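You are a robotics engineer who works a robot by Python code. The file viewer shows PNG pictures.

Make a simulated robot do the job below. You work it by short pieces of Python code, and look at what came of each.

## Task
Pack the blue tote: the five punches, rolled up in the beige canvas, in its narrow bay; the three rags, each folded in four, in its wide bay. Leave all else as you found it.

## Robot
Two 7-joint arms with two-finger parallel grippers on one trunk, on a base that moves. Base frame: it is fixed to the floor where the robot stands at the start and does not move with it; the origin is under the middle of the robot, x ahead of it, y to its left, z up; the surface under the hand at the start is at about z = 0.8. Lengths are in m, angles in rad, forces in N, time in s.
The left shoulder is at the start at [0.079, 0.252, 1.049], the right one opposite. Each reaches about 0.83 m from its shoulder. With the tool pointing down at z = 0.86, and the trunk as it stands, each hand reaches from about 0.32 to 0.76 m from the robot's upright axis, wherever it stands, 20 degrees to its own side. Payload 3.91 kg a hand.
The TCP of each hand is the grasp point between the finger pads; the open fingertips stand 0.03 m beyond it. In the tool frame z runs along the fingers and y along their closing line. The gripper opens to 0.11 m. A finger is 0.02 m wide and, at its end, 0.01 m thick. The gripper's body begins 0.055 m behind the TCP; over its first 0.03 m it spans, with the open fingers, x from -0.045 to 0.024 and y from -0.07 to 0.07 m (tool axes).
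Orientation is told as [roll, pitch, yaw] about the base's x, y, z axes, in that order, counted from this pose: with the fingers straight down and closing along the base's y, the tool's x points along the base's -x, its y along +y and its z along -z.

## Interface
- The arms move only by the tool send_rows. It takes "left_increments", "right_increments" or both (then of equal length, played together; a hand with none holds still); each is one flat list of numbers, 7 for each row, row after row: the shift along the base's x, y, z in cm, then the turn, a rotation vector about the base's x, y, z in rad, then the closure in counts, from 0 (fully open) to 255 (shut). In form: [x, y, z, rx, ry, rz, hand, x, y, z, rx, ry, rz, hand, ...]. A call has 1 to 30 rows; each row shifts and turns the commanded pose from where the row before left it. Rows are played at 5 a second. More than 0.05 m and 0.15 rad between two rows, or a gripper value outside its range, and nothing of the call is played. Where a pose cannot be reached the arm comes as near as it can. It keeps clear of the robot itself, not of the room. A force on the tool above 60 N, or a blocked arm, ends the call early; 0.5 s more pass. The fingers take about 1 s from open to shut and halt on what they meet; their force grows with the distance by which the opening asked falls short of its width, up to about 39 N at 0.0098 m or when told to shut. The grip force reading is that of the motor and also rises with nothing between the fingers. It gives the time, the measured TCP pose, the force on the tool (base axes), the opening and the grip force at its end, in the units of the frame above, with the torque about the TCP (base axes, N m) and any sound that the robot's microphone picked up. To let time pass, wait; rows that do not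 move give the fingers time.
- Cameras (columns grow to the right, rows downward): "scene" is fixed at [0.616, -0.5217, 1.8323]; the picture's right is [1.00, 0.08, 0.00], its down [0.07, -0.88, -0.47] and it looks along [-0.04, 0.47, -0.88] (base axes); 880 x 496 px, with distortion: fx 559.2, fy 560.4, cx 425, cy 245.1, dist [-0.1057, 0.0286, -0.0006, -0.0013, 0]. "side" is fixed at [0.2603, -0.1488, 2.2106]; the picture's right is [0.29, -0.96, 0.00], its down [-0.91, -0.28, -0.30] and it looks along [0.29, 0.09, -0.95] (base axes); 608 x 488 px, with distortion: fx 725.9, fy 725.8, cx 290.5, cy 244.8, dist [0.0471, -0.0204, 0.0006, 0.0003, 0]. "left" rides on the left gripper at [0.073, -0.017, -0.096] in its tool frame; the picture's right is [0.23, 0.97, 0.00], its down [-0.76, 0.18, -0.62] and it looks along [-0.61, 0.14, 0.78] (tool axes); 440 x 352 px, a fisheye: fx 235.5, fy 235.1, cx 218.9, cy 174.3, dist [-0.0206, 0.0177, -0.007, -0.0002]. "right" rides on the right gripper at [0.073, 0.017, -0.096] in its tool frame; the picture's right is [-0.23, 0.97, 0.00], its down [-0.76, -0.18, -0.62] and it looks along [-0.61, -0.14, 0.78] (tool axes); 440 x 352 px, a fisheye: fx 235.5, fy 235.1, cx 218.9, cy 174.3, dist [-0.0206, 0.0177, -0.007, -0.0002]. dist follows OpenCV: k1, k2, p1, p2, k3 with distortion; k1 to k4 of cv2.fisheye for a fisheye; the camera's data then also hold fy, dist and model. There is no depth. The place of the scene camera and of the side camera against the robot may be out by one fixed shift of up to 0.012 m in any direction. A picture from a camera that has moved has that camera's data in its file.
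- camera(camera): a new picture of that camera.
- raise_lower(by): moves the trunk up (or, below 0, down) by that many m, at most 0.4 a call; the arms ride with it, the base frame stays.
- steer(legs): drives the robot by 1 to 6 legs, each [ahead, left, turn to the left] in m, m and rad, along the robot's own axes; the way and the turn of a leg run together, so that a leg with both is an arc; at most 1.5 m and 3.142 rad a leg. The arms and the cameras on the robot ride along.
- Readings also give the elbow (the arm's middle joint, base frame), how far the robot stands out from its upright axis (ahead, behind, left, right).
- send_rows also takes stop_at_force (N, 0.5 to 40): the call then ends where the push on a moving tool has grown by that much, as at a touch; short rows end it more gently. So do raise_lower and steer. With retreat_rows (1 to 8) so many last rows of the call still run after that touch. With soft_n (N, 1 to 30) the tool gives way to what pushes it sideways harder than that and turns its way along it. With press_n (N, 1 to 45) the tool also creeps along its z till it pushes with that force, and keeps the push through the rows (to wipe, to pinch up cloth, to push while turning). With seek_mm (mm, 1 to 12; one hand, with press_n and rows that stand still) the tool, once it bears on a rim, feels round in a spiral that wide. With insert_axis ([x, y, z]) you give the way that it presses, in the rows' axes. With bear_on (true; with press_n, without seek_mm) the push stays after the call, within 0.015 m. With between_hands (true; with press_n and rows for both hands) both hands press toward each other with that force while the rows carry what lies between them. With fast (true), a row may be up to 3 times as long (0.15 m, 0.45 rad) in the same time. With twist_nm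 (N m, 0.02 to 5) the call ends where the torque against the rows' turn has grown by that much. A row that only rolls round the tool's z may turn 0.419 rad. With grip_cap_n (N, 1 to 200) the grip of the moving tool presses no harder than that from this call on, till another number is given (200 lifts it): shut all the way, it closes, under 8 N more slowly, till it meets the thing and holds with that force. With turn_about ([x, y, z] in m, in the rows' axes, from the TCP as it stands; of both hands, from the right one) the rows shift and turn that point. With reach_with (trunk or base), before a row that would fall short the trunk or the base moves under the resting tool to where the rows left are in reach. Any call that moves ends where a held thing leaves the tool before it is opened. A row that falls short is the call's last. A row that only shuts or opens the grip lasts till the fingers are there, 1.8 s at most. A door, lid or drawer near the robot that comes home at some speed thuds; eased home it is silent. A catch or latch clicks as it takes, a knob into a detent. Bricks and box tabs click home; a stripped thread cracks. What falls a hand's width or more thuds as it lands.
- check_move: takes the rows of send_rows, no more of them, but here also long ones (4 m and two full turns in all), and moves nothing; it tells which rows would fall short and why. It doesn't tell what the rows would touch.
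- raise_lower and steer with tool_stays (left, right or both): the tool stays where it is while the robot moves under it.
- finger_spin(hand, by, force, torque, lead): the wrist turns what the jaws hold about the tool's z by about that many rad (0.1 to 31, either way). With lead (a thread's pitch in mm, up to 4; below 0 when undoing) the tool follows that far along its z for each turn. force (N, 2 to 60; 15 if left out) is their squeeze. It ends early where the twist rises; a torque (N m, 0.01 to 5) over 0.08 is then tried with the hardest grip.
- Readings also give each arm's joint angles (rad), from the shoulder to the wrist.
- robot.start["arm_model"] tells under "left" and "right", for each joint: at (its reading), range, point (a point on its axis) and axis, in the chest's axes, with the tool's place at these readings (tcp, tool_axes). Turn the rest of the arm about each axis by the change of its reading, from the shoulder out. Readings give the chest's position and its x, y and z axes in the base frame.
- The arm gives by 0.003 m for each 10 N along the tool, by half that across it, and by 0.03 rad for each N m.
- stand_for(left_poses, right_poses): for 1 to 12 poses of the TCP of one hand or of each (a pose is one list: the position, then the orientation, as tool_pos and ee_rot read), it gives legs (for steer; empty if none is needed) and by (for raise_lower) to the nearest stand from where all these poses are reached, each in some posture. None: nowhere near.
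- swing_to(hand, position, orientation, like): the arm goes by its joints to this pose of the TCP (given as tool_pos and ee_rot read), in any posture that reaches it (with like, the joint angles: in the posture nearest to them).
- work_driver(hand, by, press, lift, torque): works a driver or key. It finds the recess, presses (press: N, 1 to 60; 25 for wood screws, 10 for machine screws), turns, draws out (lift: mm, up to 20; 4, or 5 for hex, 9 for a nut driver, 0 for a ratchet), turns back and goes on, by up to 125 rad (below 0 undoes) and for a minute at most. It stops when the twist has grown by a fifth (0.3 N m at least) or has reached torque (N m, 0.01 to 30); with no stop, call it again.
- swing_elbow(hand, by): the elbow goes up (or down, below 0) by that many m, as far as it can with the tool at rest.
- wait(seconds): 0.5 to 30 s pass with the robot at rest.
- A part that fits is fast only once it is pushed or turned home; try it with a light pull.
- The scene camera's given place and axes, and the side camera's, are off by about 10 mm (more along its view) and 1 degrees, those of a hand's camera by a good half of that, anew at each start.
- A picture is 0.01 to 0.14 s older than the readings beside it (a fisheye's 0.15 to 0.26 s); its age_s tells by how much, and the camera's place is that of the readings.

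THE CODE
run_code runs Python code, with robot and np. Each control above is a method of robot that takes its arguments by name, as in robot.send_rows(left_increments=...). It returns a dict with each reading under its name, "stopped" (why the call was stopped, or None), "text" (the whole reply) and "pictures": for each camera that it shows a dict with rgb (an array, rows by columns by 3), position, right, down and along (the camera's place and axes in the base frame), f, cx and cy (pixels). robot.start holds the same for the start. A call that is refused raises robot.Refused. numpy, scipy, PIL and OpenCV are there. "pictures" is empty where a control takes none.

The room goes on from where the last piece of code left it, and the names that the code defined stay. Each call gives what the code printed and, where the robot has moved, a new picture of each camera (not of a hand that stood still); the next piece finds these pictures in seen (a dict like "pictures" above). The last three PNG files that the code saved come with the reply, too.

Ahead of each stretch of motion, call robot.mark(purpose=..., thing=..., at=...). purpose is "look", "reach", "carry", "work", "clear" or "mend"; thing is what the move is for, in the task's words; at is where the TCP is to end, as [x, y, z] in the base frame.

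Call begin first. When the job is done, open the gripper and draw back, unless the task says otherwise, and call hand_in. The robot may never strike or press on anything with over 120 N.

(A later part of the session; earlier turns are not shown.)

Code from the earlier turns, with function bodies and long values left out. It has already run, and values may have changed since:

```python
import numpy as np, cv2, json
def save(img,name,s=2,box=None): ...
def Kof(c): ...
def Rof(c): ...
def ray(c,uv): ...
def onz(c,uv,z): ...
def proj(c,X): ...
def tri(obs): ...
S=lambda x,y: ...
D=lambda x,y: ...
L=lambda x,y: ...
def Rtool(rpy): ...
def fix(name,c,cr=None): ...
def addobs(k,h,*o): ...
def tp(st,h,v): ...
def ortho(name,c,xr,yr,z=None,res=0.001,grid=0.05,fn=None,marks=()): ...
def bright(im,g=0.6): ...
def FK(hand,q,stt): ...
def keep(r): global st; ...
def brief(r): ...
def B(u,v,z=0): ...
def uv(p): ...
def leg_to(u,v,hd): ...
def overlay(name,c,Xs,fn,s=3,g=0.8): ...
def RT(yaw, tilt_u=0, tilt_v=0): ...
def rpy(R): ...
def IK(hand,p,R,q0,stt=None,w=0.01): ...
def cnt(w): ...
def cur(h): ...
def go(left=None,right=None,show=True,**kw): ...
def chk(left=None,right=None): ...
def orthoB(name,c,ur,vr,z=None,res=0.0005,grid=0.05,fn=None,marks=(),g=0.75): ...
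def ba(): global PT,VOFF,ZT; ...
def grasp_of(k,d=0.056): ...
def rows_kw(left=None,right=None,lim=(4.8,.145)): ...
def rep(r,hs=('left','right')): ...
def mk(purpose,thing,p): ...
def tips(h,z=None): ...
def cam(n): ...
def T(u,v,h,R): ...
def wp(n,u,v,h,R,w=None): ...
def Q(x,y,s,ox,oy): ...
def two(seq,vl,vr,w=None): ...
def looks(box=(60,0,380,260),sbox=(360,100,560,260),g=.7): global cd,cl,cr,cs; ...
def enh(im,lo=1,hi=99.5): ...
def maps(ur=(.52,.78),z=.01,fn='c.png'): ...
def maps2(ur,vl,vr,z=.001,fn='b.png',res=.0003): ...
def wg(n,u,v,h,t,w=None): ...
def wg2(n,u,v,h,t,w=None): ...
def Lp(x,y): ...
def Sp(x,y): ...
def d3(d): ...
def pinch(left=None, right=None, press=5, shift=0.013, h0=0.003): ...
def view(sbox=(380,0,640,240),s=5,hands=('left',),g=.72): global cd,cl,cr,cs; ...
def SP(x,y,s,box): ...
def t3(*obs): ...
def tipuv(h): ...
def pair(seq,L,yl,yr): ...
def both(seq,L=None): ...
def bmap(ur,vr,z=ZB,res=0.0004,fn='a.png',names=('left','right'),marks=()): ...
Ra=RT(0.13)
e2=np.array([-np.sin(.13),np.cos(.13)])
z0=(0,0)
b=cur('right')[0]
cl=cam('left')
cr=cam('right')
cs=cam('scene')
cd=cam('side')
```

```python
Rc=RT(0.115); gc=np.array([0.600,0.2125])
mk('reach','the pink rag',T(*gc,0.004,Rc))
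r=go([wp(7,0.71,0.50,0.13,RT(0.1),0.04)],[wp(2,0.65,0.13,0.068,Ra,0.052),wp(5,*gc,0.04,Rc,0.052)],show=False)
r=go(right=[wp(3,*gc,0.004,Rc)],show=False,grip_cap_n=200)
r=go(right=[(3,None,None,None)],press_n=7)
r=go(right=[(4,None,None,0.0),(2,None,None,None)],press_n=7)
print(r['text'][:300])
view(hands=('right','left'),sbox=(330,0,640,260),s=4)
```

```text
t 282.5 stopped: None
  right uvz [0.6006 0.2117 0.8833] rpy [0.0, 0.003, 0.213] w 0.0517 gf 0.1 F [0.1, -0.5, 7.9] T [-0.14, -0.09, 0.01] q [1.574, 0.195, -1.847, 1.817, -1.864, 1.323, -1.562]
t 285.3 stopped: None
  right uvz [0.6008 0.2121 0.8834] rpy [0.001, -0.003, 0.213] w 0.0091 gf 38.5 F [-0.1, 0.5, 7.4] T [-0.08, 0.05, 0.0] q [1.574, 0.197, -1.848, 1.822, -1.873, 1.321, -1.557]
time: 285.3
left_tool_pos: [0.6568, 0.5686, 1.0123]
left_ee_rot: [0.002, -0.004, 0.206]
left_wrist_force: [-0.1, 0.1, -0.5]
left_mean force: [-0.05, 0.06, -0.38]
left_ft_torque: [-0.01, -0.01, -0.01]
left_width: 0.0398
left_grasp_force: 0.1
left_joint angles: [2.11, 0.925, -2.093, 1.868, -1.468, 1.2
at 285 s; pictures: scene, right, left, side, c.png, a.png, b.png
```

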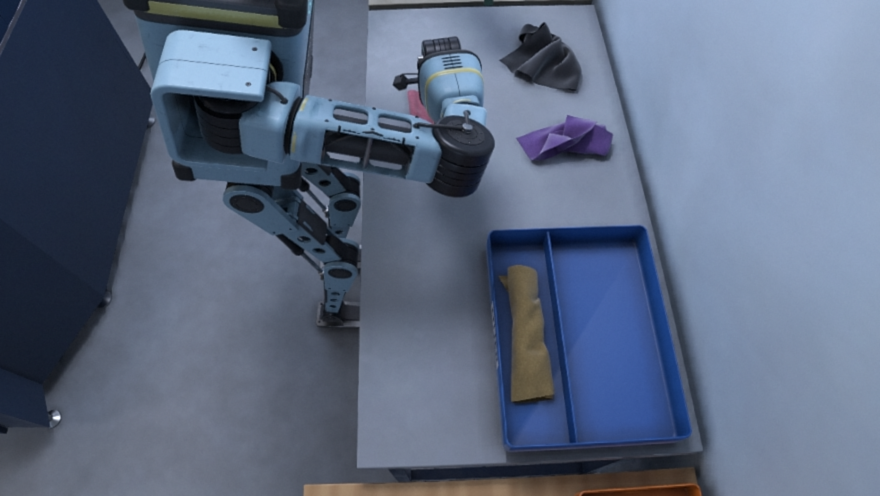

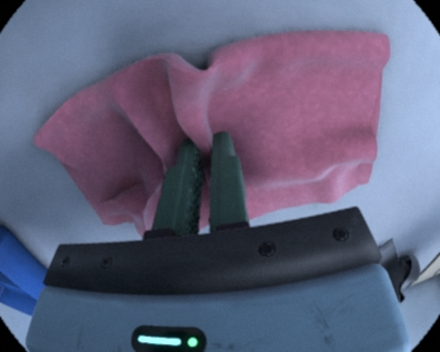

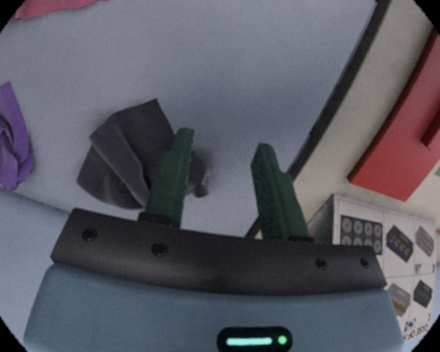

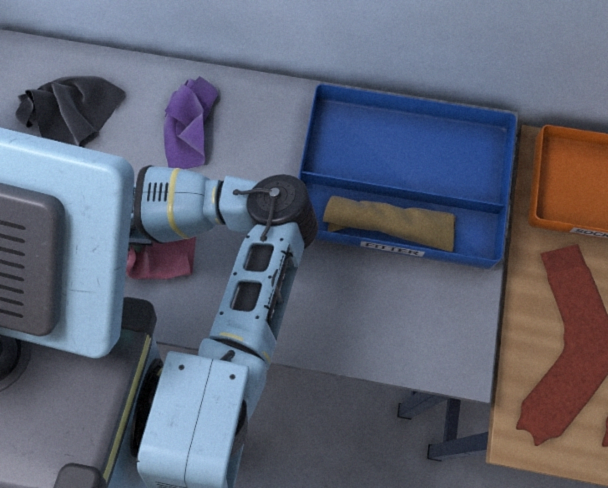

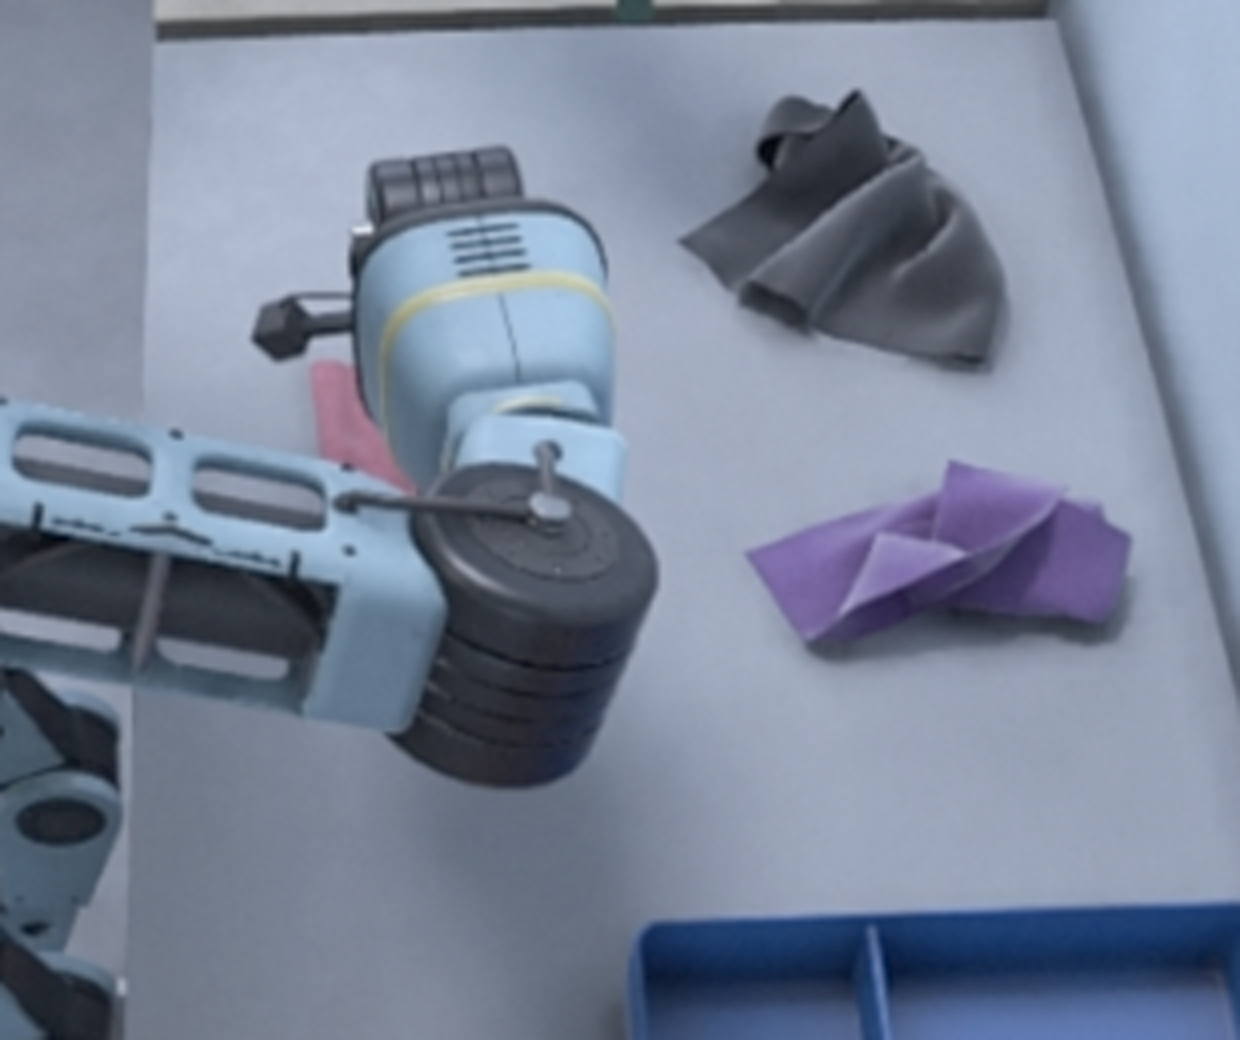

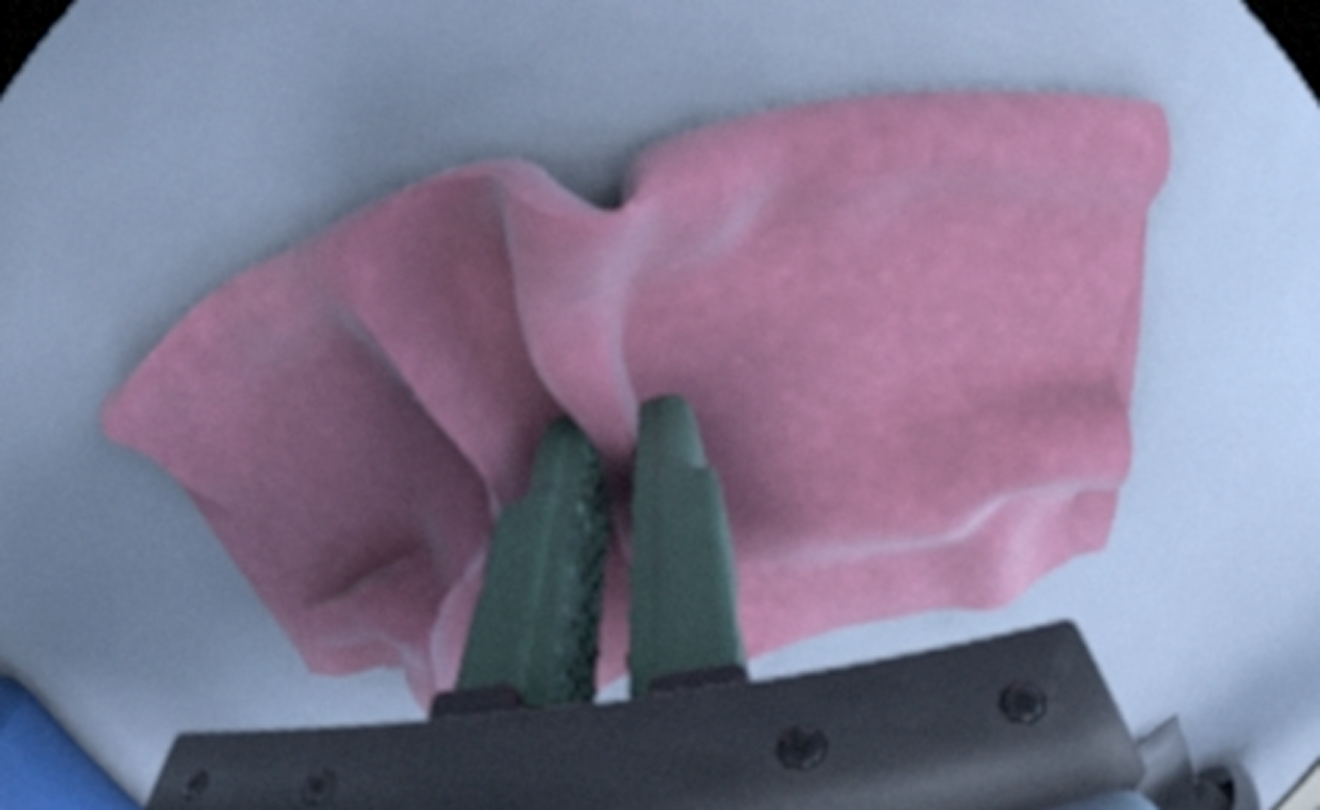

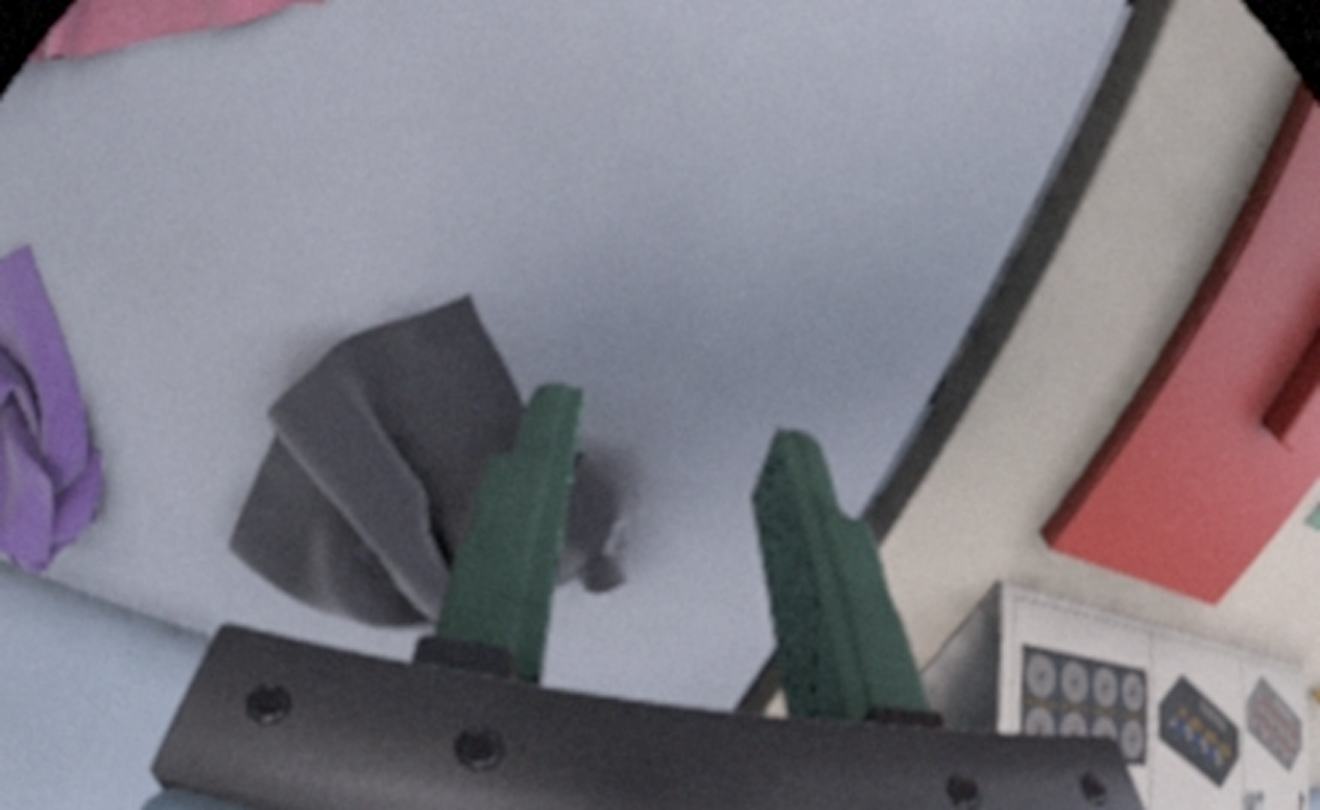

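```python
mk('work','the pink rag',T(0.62,0.15,0.17,Rc))
r=go(right=[wp(3,0.601,0.212,0.06,Rc),wp(3,0.603,0.205,0.135,Rc),wp(3,0.62,0.15,0.175,RT(-0.15))])
view(hands=('right',),sbox=(330,0,640,260),s=4)
save(bright(cd['rgb'],.7),'b.png',8,box=(90,150,250,300))
```

```text
t 287.7 stopped: None
  right uvz [0.6196 0.1497 1.0546] rpy [0.003, 0.001, -0.054] w 0.0034 gf 17.6 F [0.1, 0.0, -0.2] T [0.02, 0.04, 0.03] q [1.834, 0.429, -1.59, 2.037, -1.541, 1.548, -1.377]
at 288 s; pictures: scene, right, side, c.png, a.png, b.png
```

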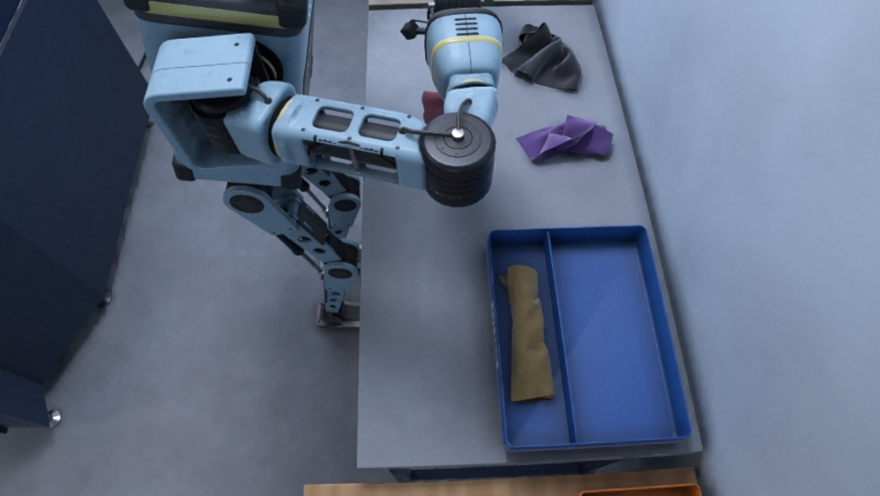

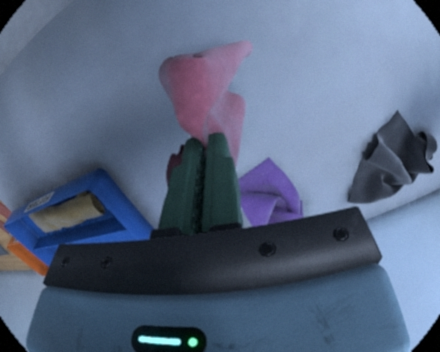

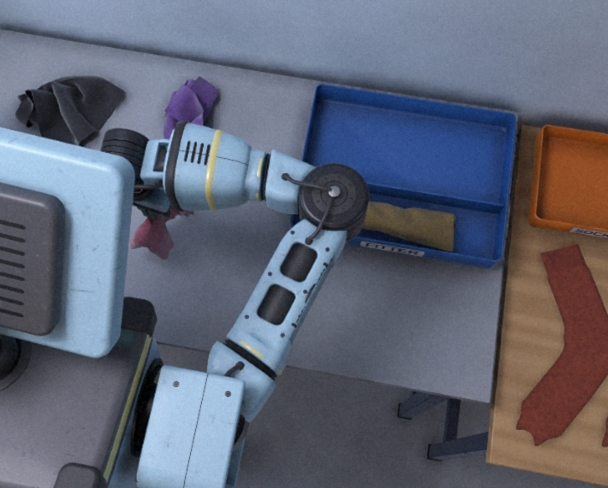

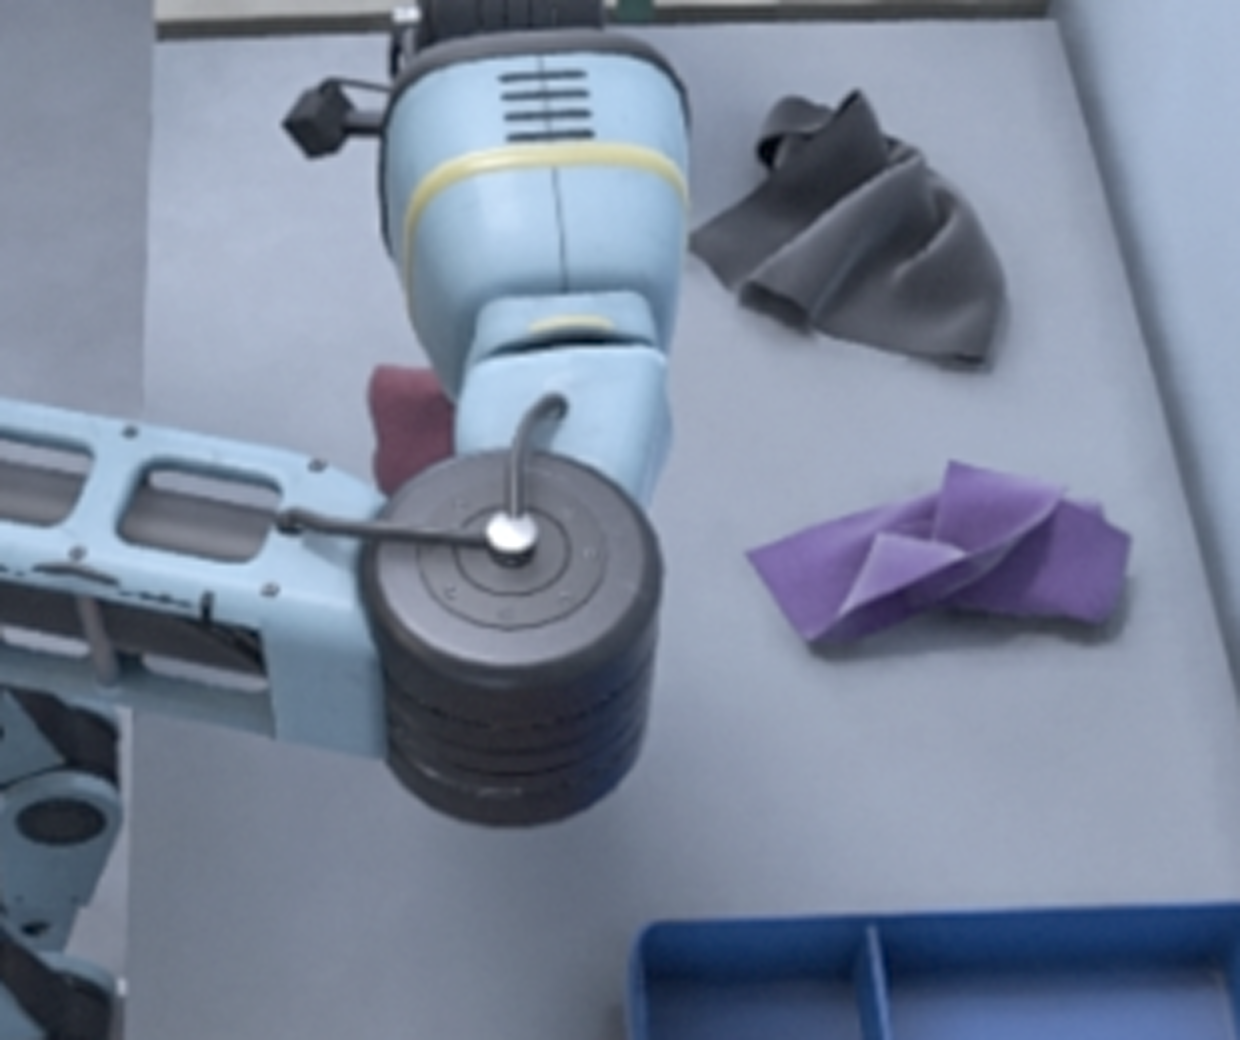

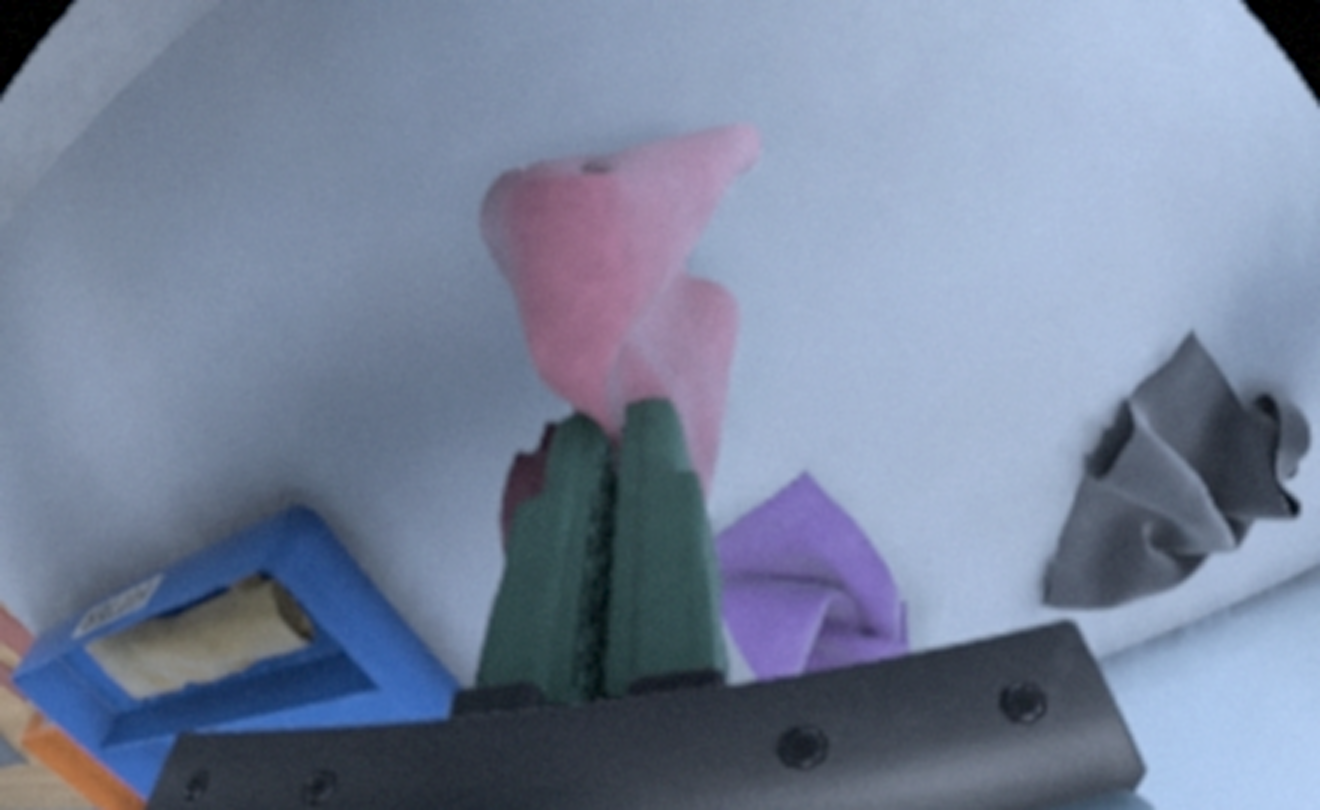

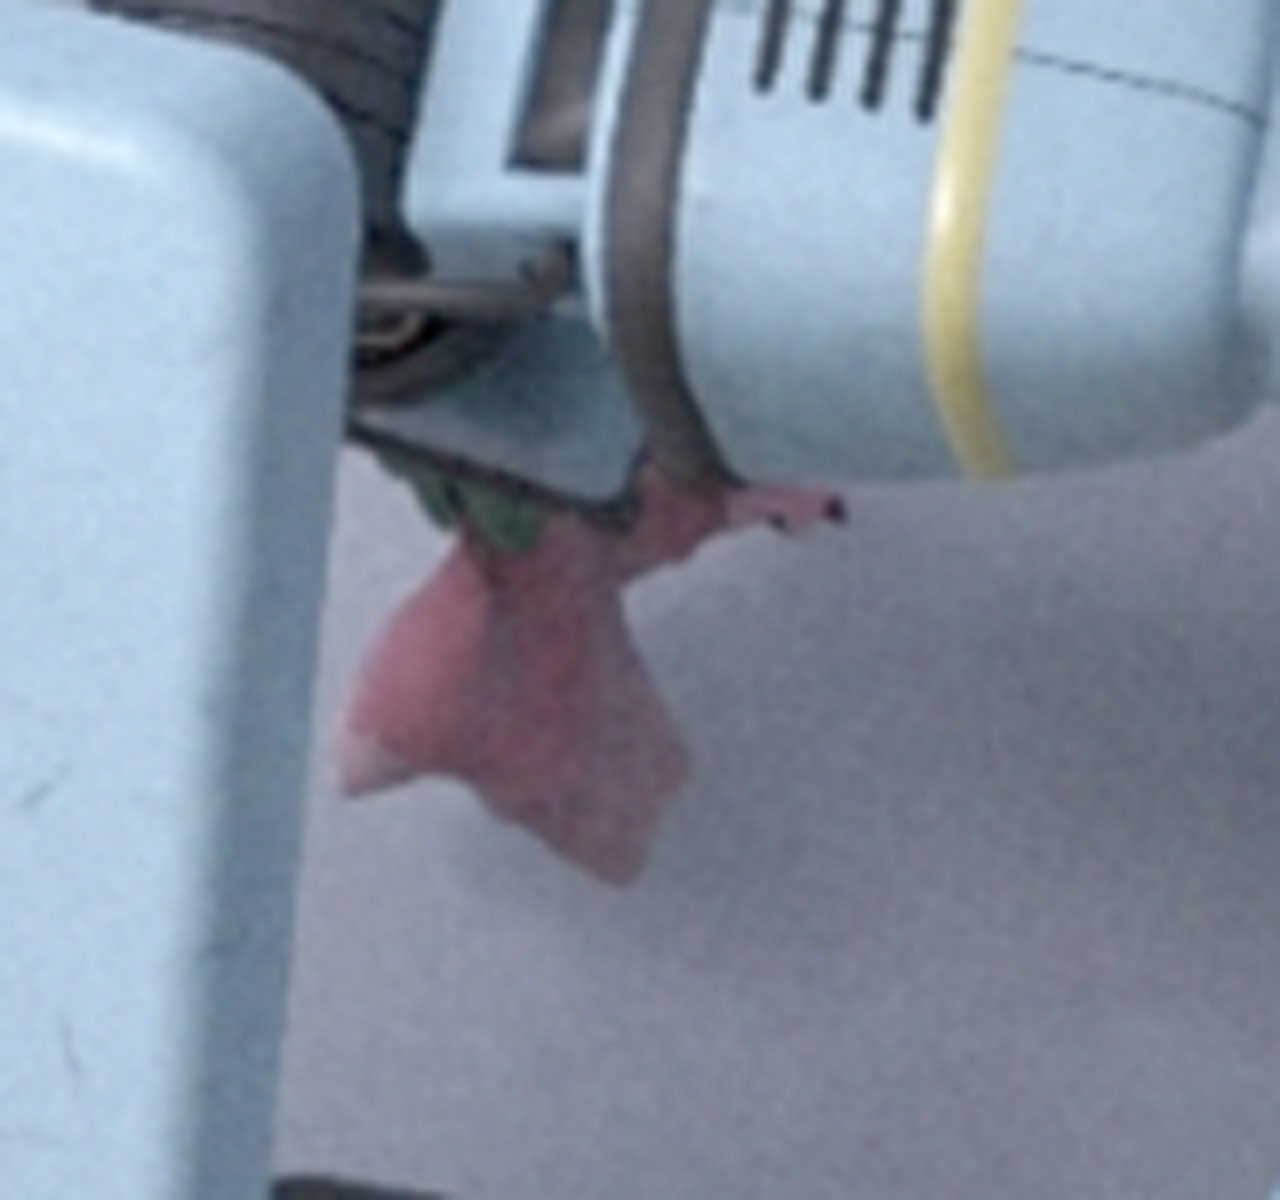

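```python
sd=(90,150)
for a in [(748,130),(505,172),(600,168),(730,290),(553,425),(518,457)]:
    for b in [(345,795),(625,885),(690,765),(843,515),(440,775)]:
        X,e=t3(('right',cr,SP(*a,3,z0)),('side',cd,SP(*b,8,sd)))
        if e<5: print(a,b,X,e)
print(tipuv('right'))
save(bright(cam('left')['rgb'],.7),'a.png',3)
save(bright(cs['rgb'],.6),'b.png',12,box=(400,60,490,150))
save(bright(cr['rgb'],.7),'c.png',6,box=(130,20,290,220))
```

```text
(748, 130) (345, 795) [0.5829 0.2055 0.8953] 2.7
(748, 130) (440, 775) [0.5989 0.205  0.8377] 4.6
(505, 172) (625, 885) [0.5638 0.128  0.9298] 1.5
(505, 172) (440, 775) [0.5575 0.1516 1.0214] 2.8
(600, 168) (625, 885) [0.5834 0.1456 0.8536] 1.5
(600, 168) (440, 775) [0.5684 0.1624 0.981 ] 2.5
(730, 290) (843, 515) [0.7629 0.1705 0.585 ] 3.8
(553, 425) (843, 515) [0.6597 0.1005 0.9245] 1.4
(518, 457) (843, 515) [0.6513 0.0947 0.9538] 0.6
[0.6196 0.1498 0.1726]
at 291 s; pictures: a.png, b.png, c.png
```

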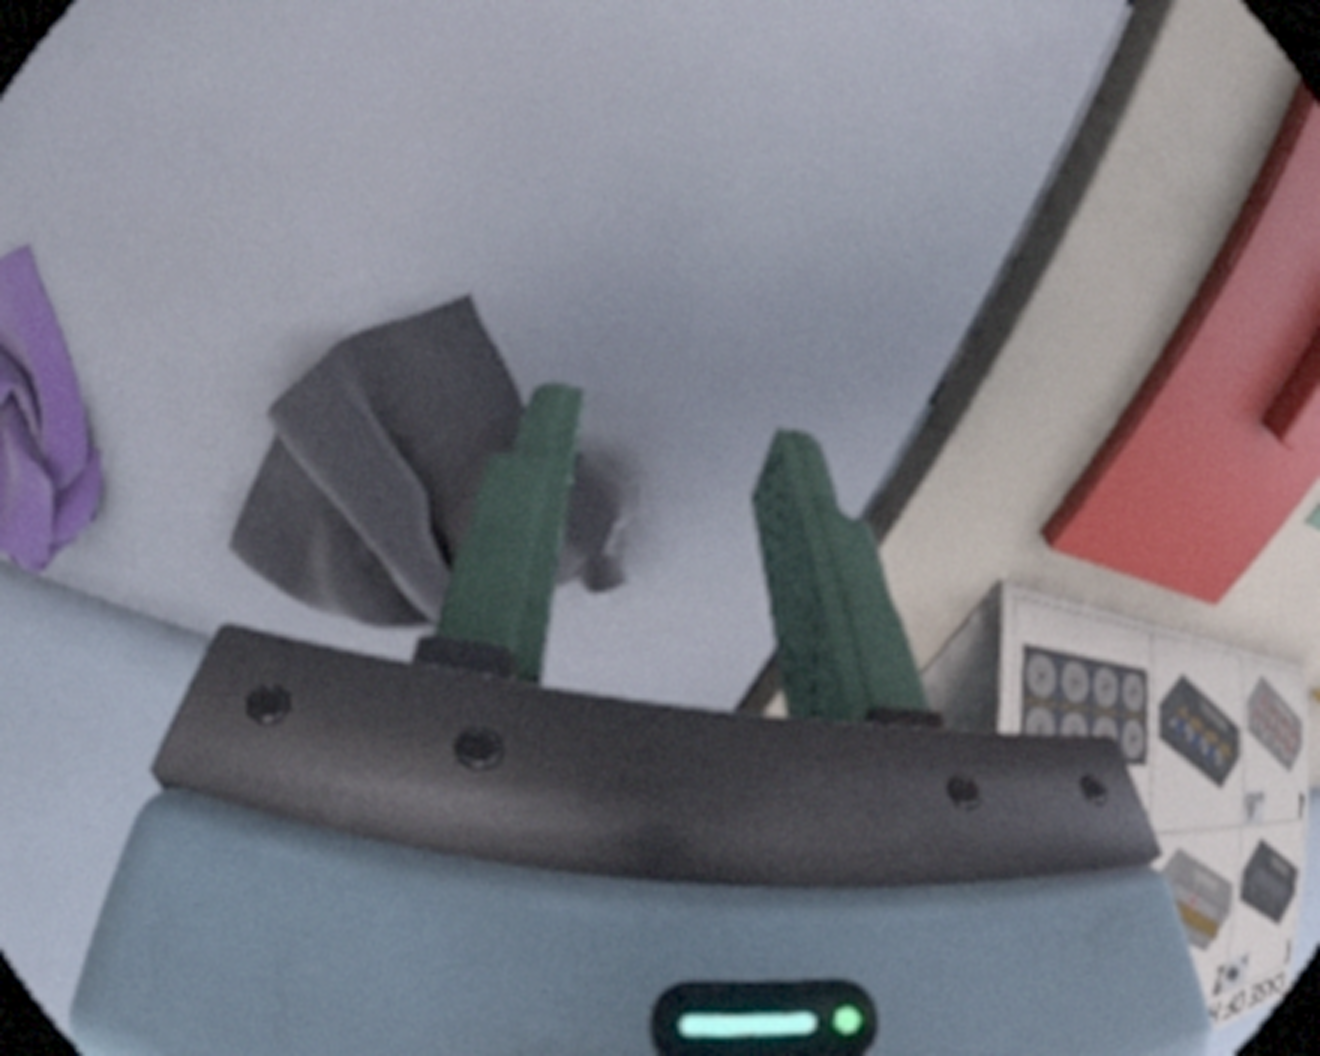

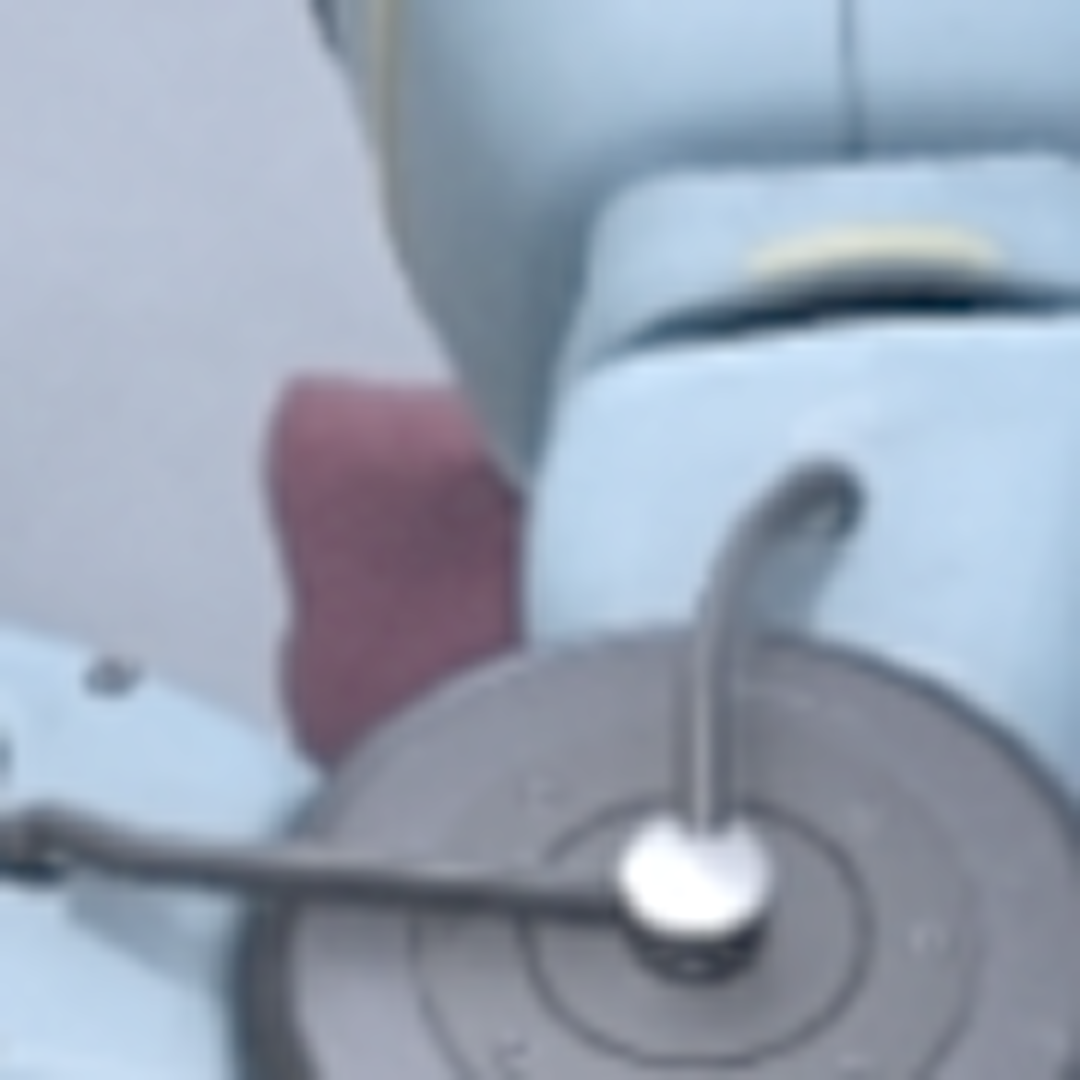

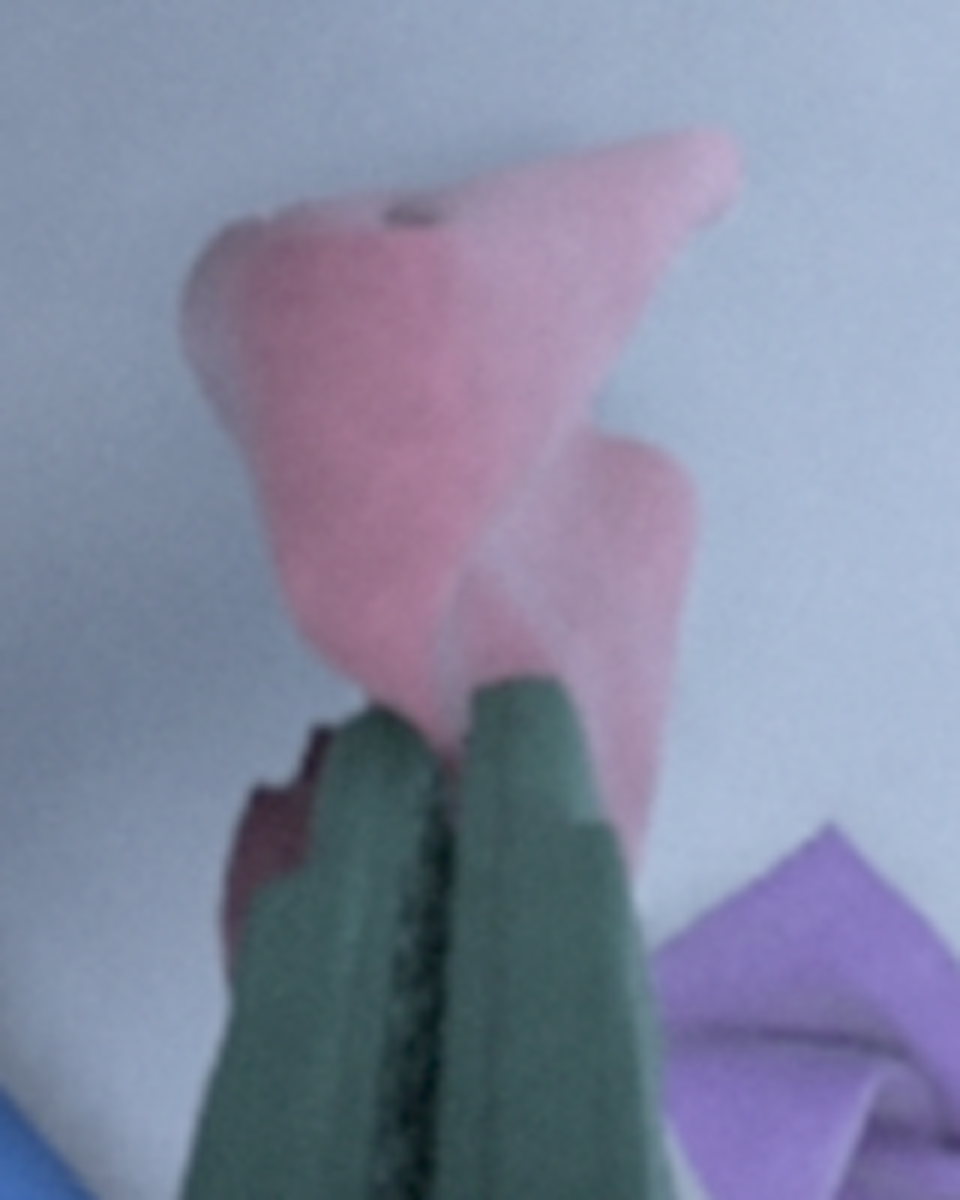

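```python
mk('carry','the pink rag',T(0.68,-0.30,0.22,RT(-0.15)))
r=go(right=[wp(3,0.625,0.09,0.205,RT(-0.15)),wp(9,0.68,-0.30,0.22,RT(-0.15))])
cl=cam('left');cr=cam('right');cs=cam('scene');cd=cam('side')
save(bright(cs['rgb'],.7),'a.png',6,box=(420,260,600,440))
save(bright(cd['rgb'],.7),'b.png',6,box=(300,130,480,310))
save(bright(cr['rgb'],.7),'c.png',5,box=(110,10,310,220))
```

```text
t 293.9 stopped: None
  right uvz [ 0.6798 -0.3003  1.1015] rpy [-0.004, 0.0, -0.051] w 0.0034 gf 17.5 F [-0.1, 0.1, 0.0] T [0.0, 0.01, 0.03] q [1.862, 1.374, -1.492, 1.695, -1.543, 1.714, -2.662]
at 294 s; pictures: scene, right, side, a.png, b.png, c.png
```

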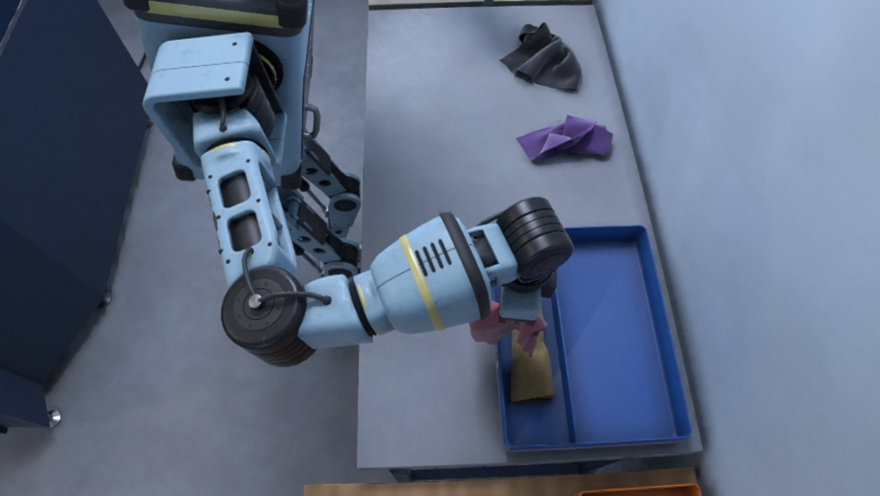

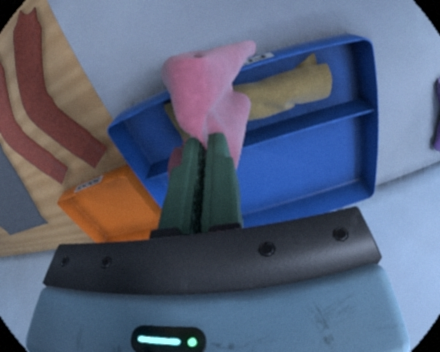

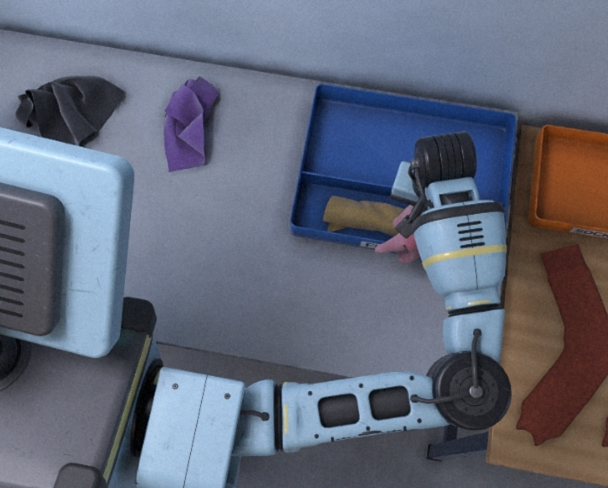

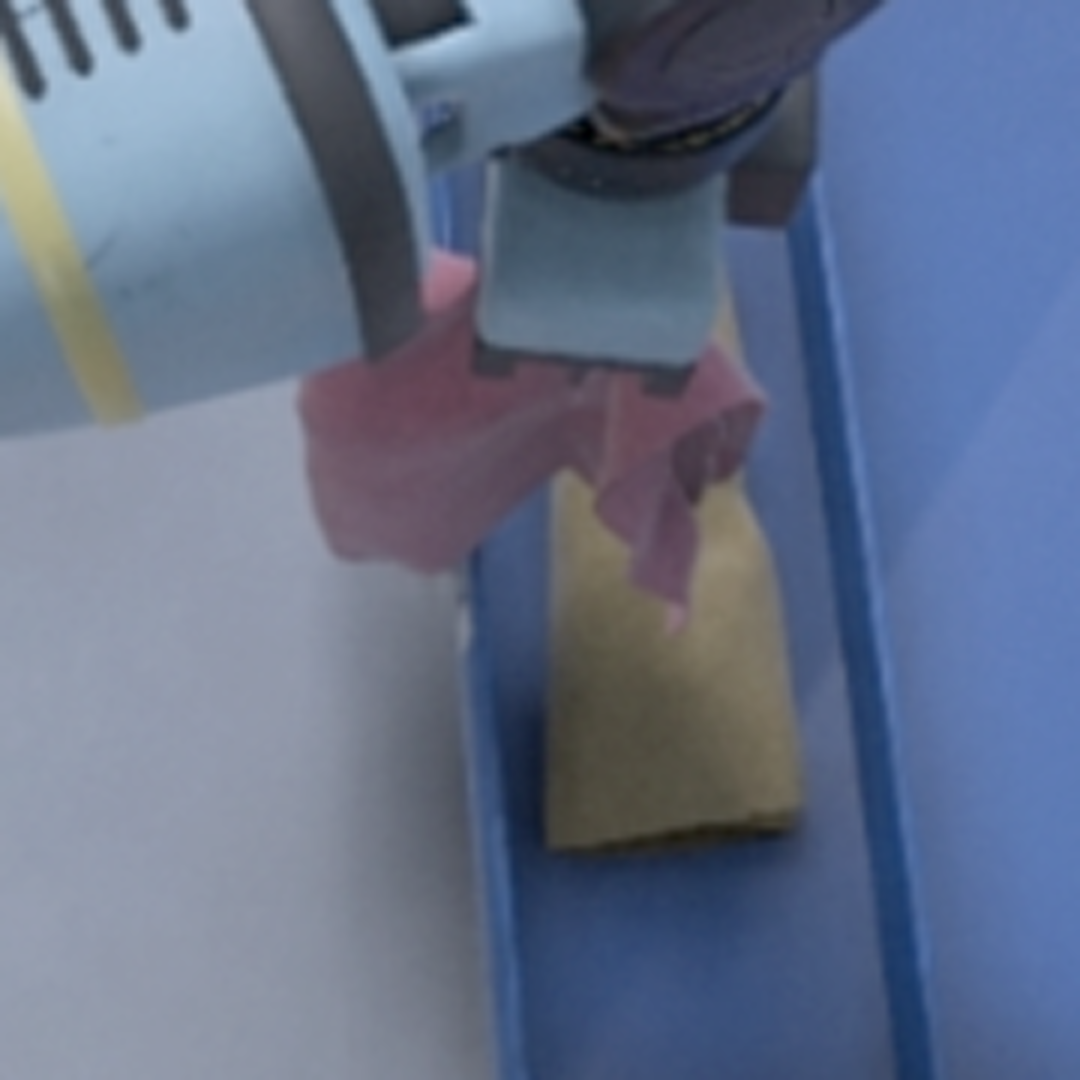

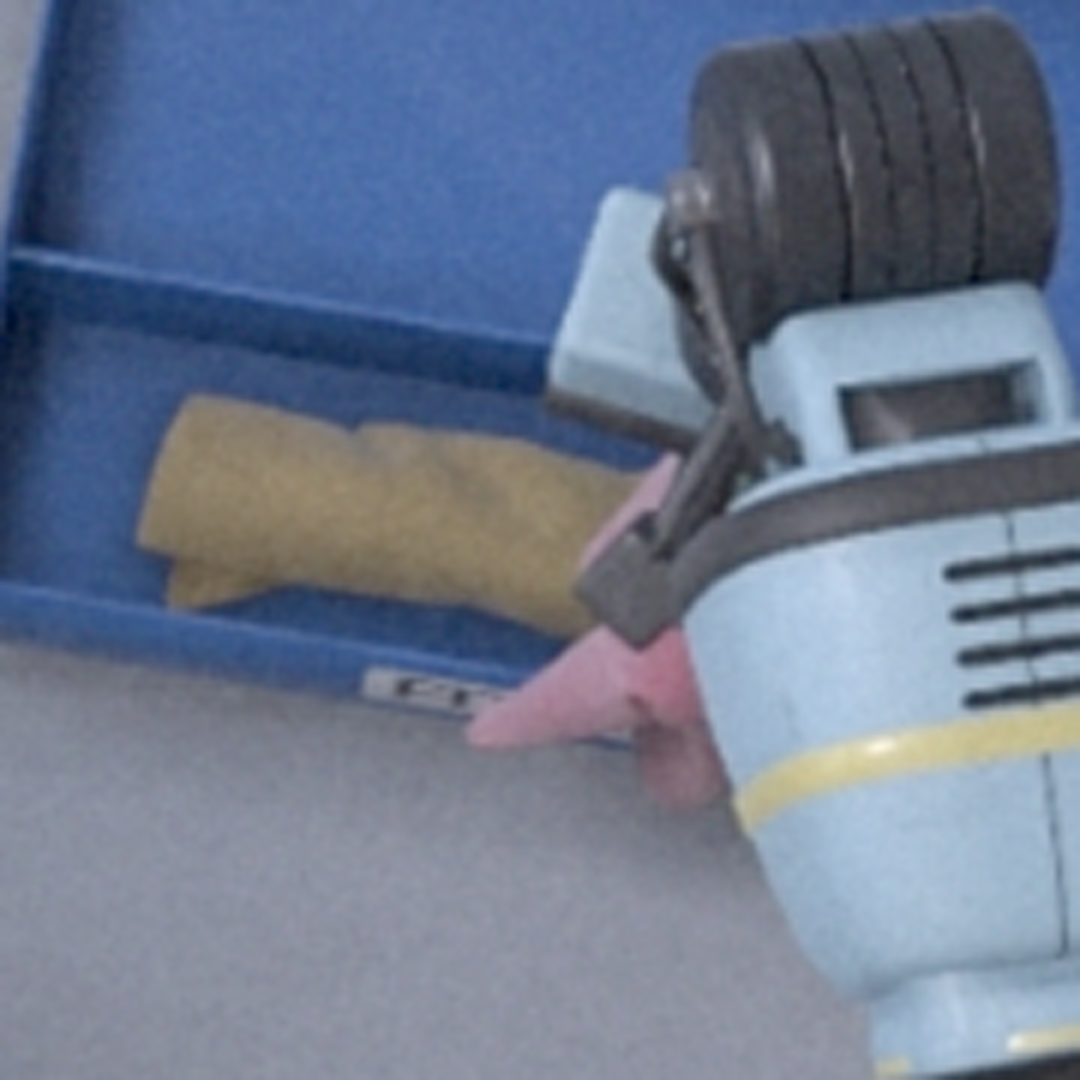

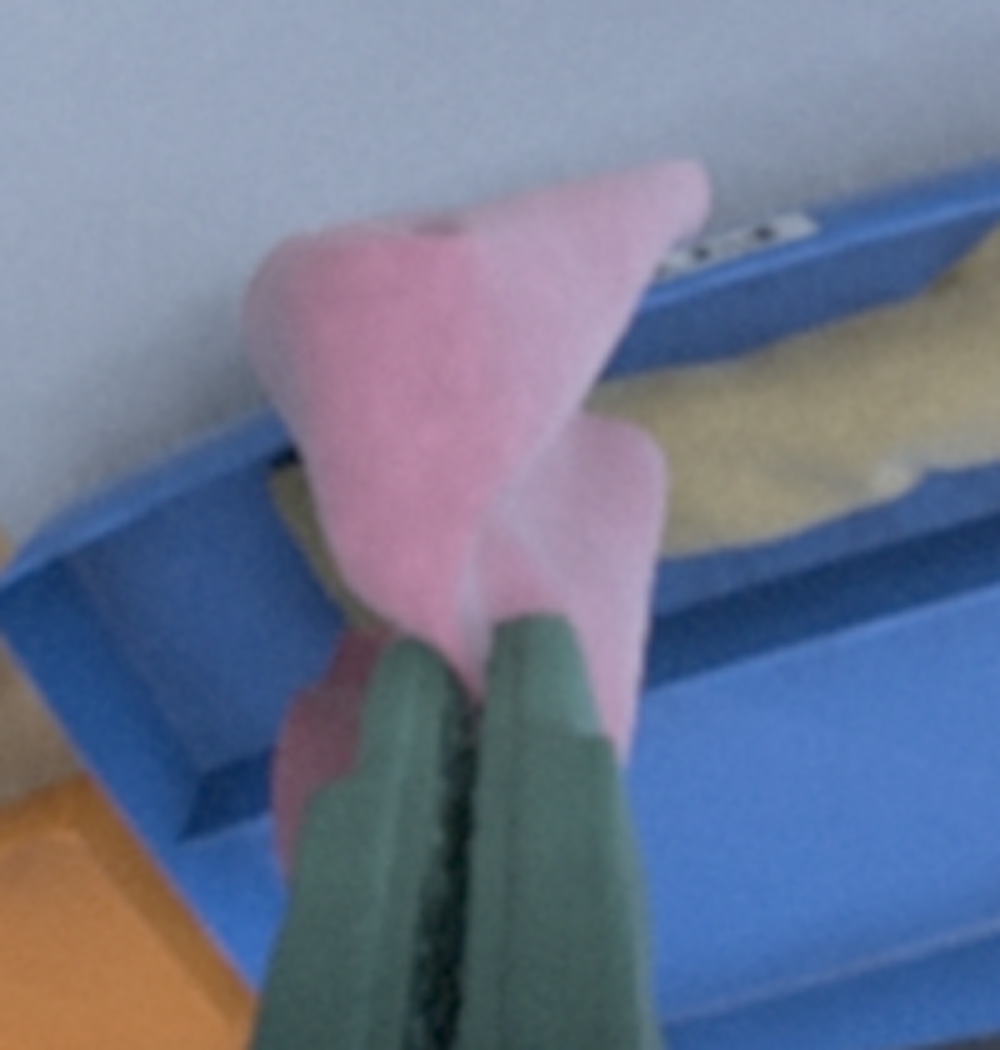

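```python
am=robot.start['arm_model']['right']
print([j['range'] for j in (am['joints'] if isinstance(am,dict) and 'joints' in am else am)] if not isinstance(am,dict) or 'joints' in am else am)
sb_=(420,260)
for a in [(350,630),(290,700),(700,175),(290,240)]:
    for b in [(680,630),(635,585),(765,405),(440,575),(335,555)]:
        X,e=t3(('right',cr,SP(*a,5,(110,10))),('scene',cs,SP(*b,6,sb_)))
        if e<4: print(a,b,X,e)
print(tipuv('right'))
for dv in (-0.12,-0.16):
    print(dv)
    chk(right=[wp(6,0.68,-0.30,0.22,RT(-.1)),wp(7,0.872,-0.465-dv,0.20,RT(0,-.4)),wp(3,0.878,-0.47-dv,0.15,RT(0,-.5)),wp(3,0.878,-0.41-dv,0.09,RT(0,-.6)),wp(4,0.878,-0.335-dv,0.025,RT(0,-.7))])
```

```text
{'at': [2.42479, 0.05725, 1.40761, 1.5235, 1.30743, 1.72578, 1.52018], 'range': [[-1.15192, 2.96706], [-0.40143, 2.56563], [-2.56563, 2.56563], [0.03491, 2.51327], [-2.86234, 2.86234], [-2.00713, 2.00713], [-3.00197, 3.00197]], 'point': [[0.02, -0.182, 0.0], [0.02, -0.252, 0.0], [0.0855, -0.2577, 0.0751], [0.2335, -0.3006, 0.2524], [0.2408, -0.3979, 0.2847], [0.2139, -0.604, 0.3055], [0.2444, -0.604, 0.2597]], 'axis': [[0.0, -1.0, 0.0], [0.7539, 0.0, -0.657], [0.656, -0.0572, 0.7526], [0.7377, -0.1622, -0.6553], [-0.1284, -0.9867, 0.0997], [0.832, -0.0525, 0.5523], [0.5531, 0.0003, -0.8331]], 'slides': [False, False, False, False, False, False, False], 'tcp': [0.319, -0.604, 0.1472], 'tool_axes': [[-0.8331, 0.0019, -0.5531], [0.0014, 1.0, 0.0013], [0.5531, 0.0003, -0.8331]]}
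(350, 630) (680, 630) [ 0.7233 -0.3578  0.953 ] 3.4
(350, 630) (635, 585) [ 0.7109 -0.35    0.9749] 1.9
(290, 700) (680, 630) [ 0.7186 -0.366   0.9849] 2.8
(290, 700) (635, 585) [ 0.707  -0.3577  1.0033] 1.3
(700, 175) (440, 575) [ 0.7085 -0.2192  0.5438] 1.3
(290, 240) (335, 555) [ 0.6318 -0.3312  0.9515] 3.5
[ 0.6798 -0.3004  0.2195]
-0.12
right hand would fall short: row 12, 13 (row 12: joint 7 at its end (1 is at the shoulder); short by 0.018 m and 0.035 rad; another posture of the arm reaches the last pose; with reach_with the robot looks for a place from which the rows are in reach)
-0.16
every row is in reach
at 298 s; pictures: scene, side
```

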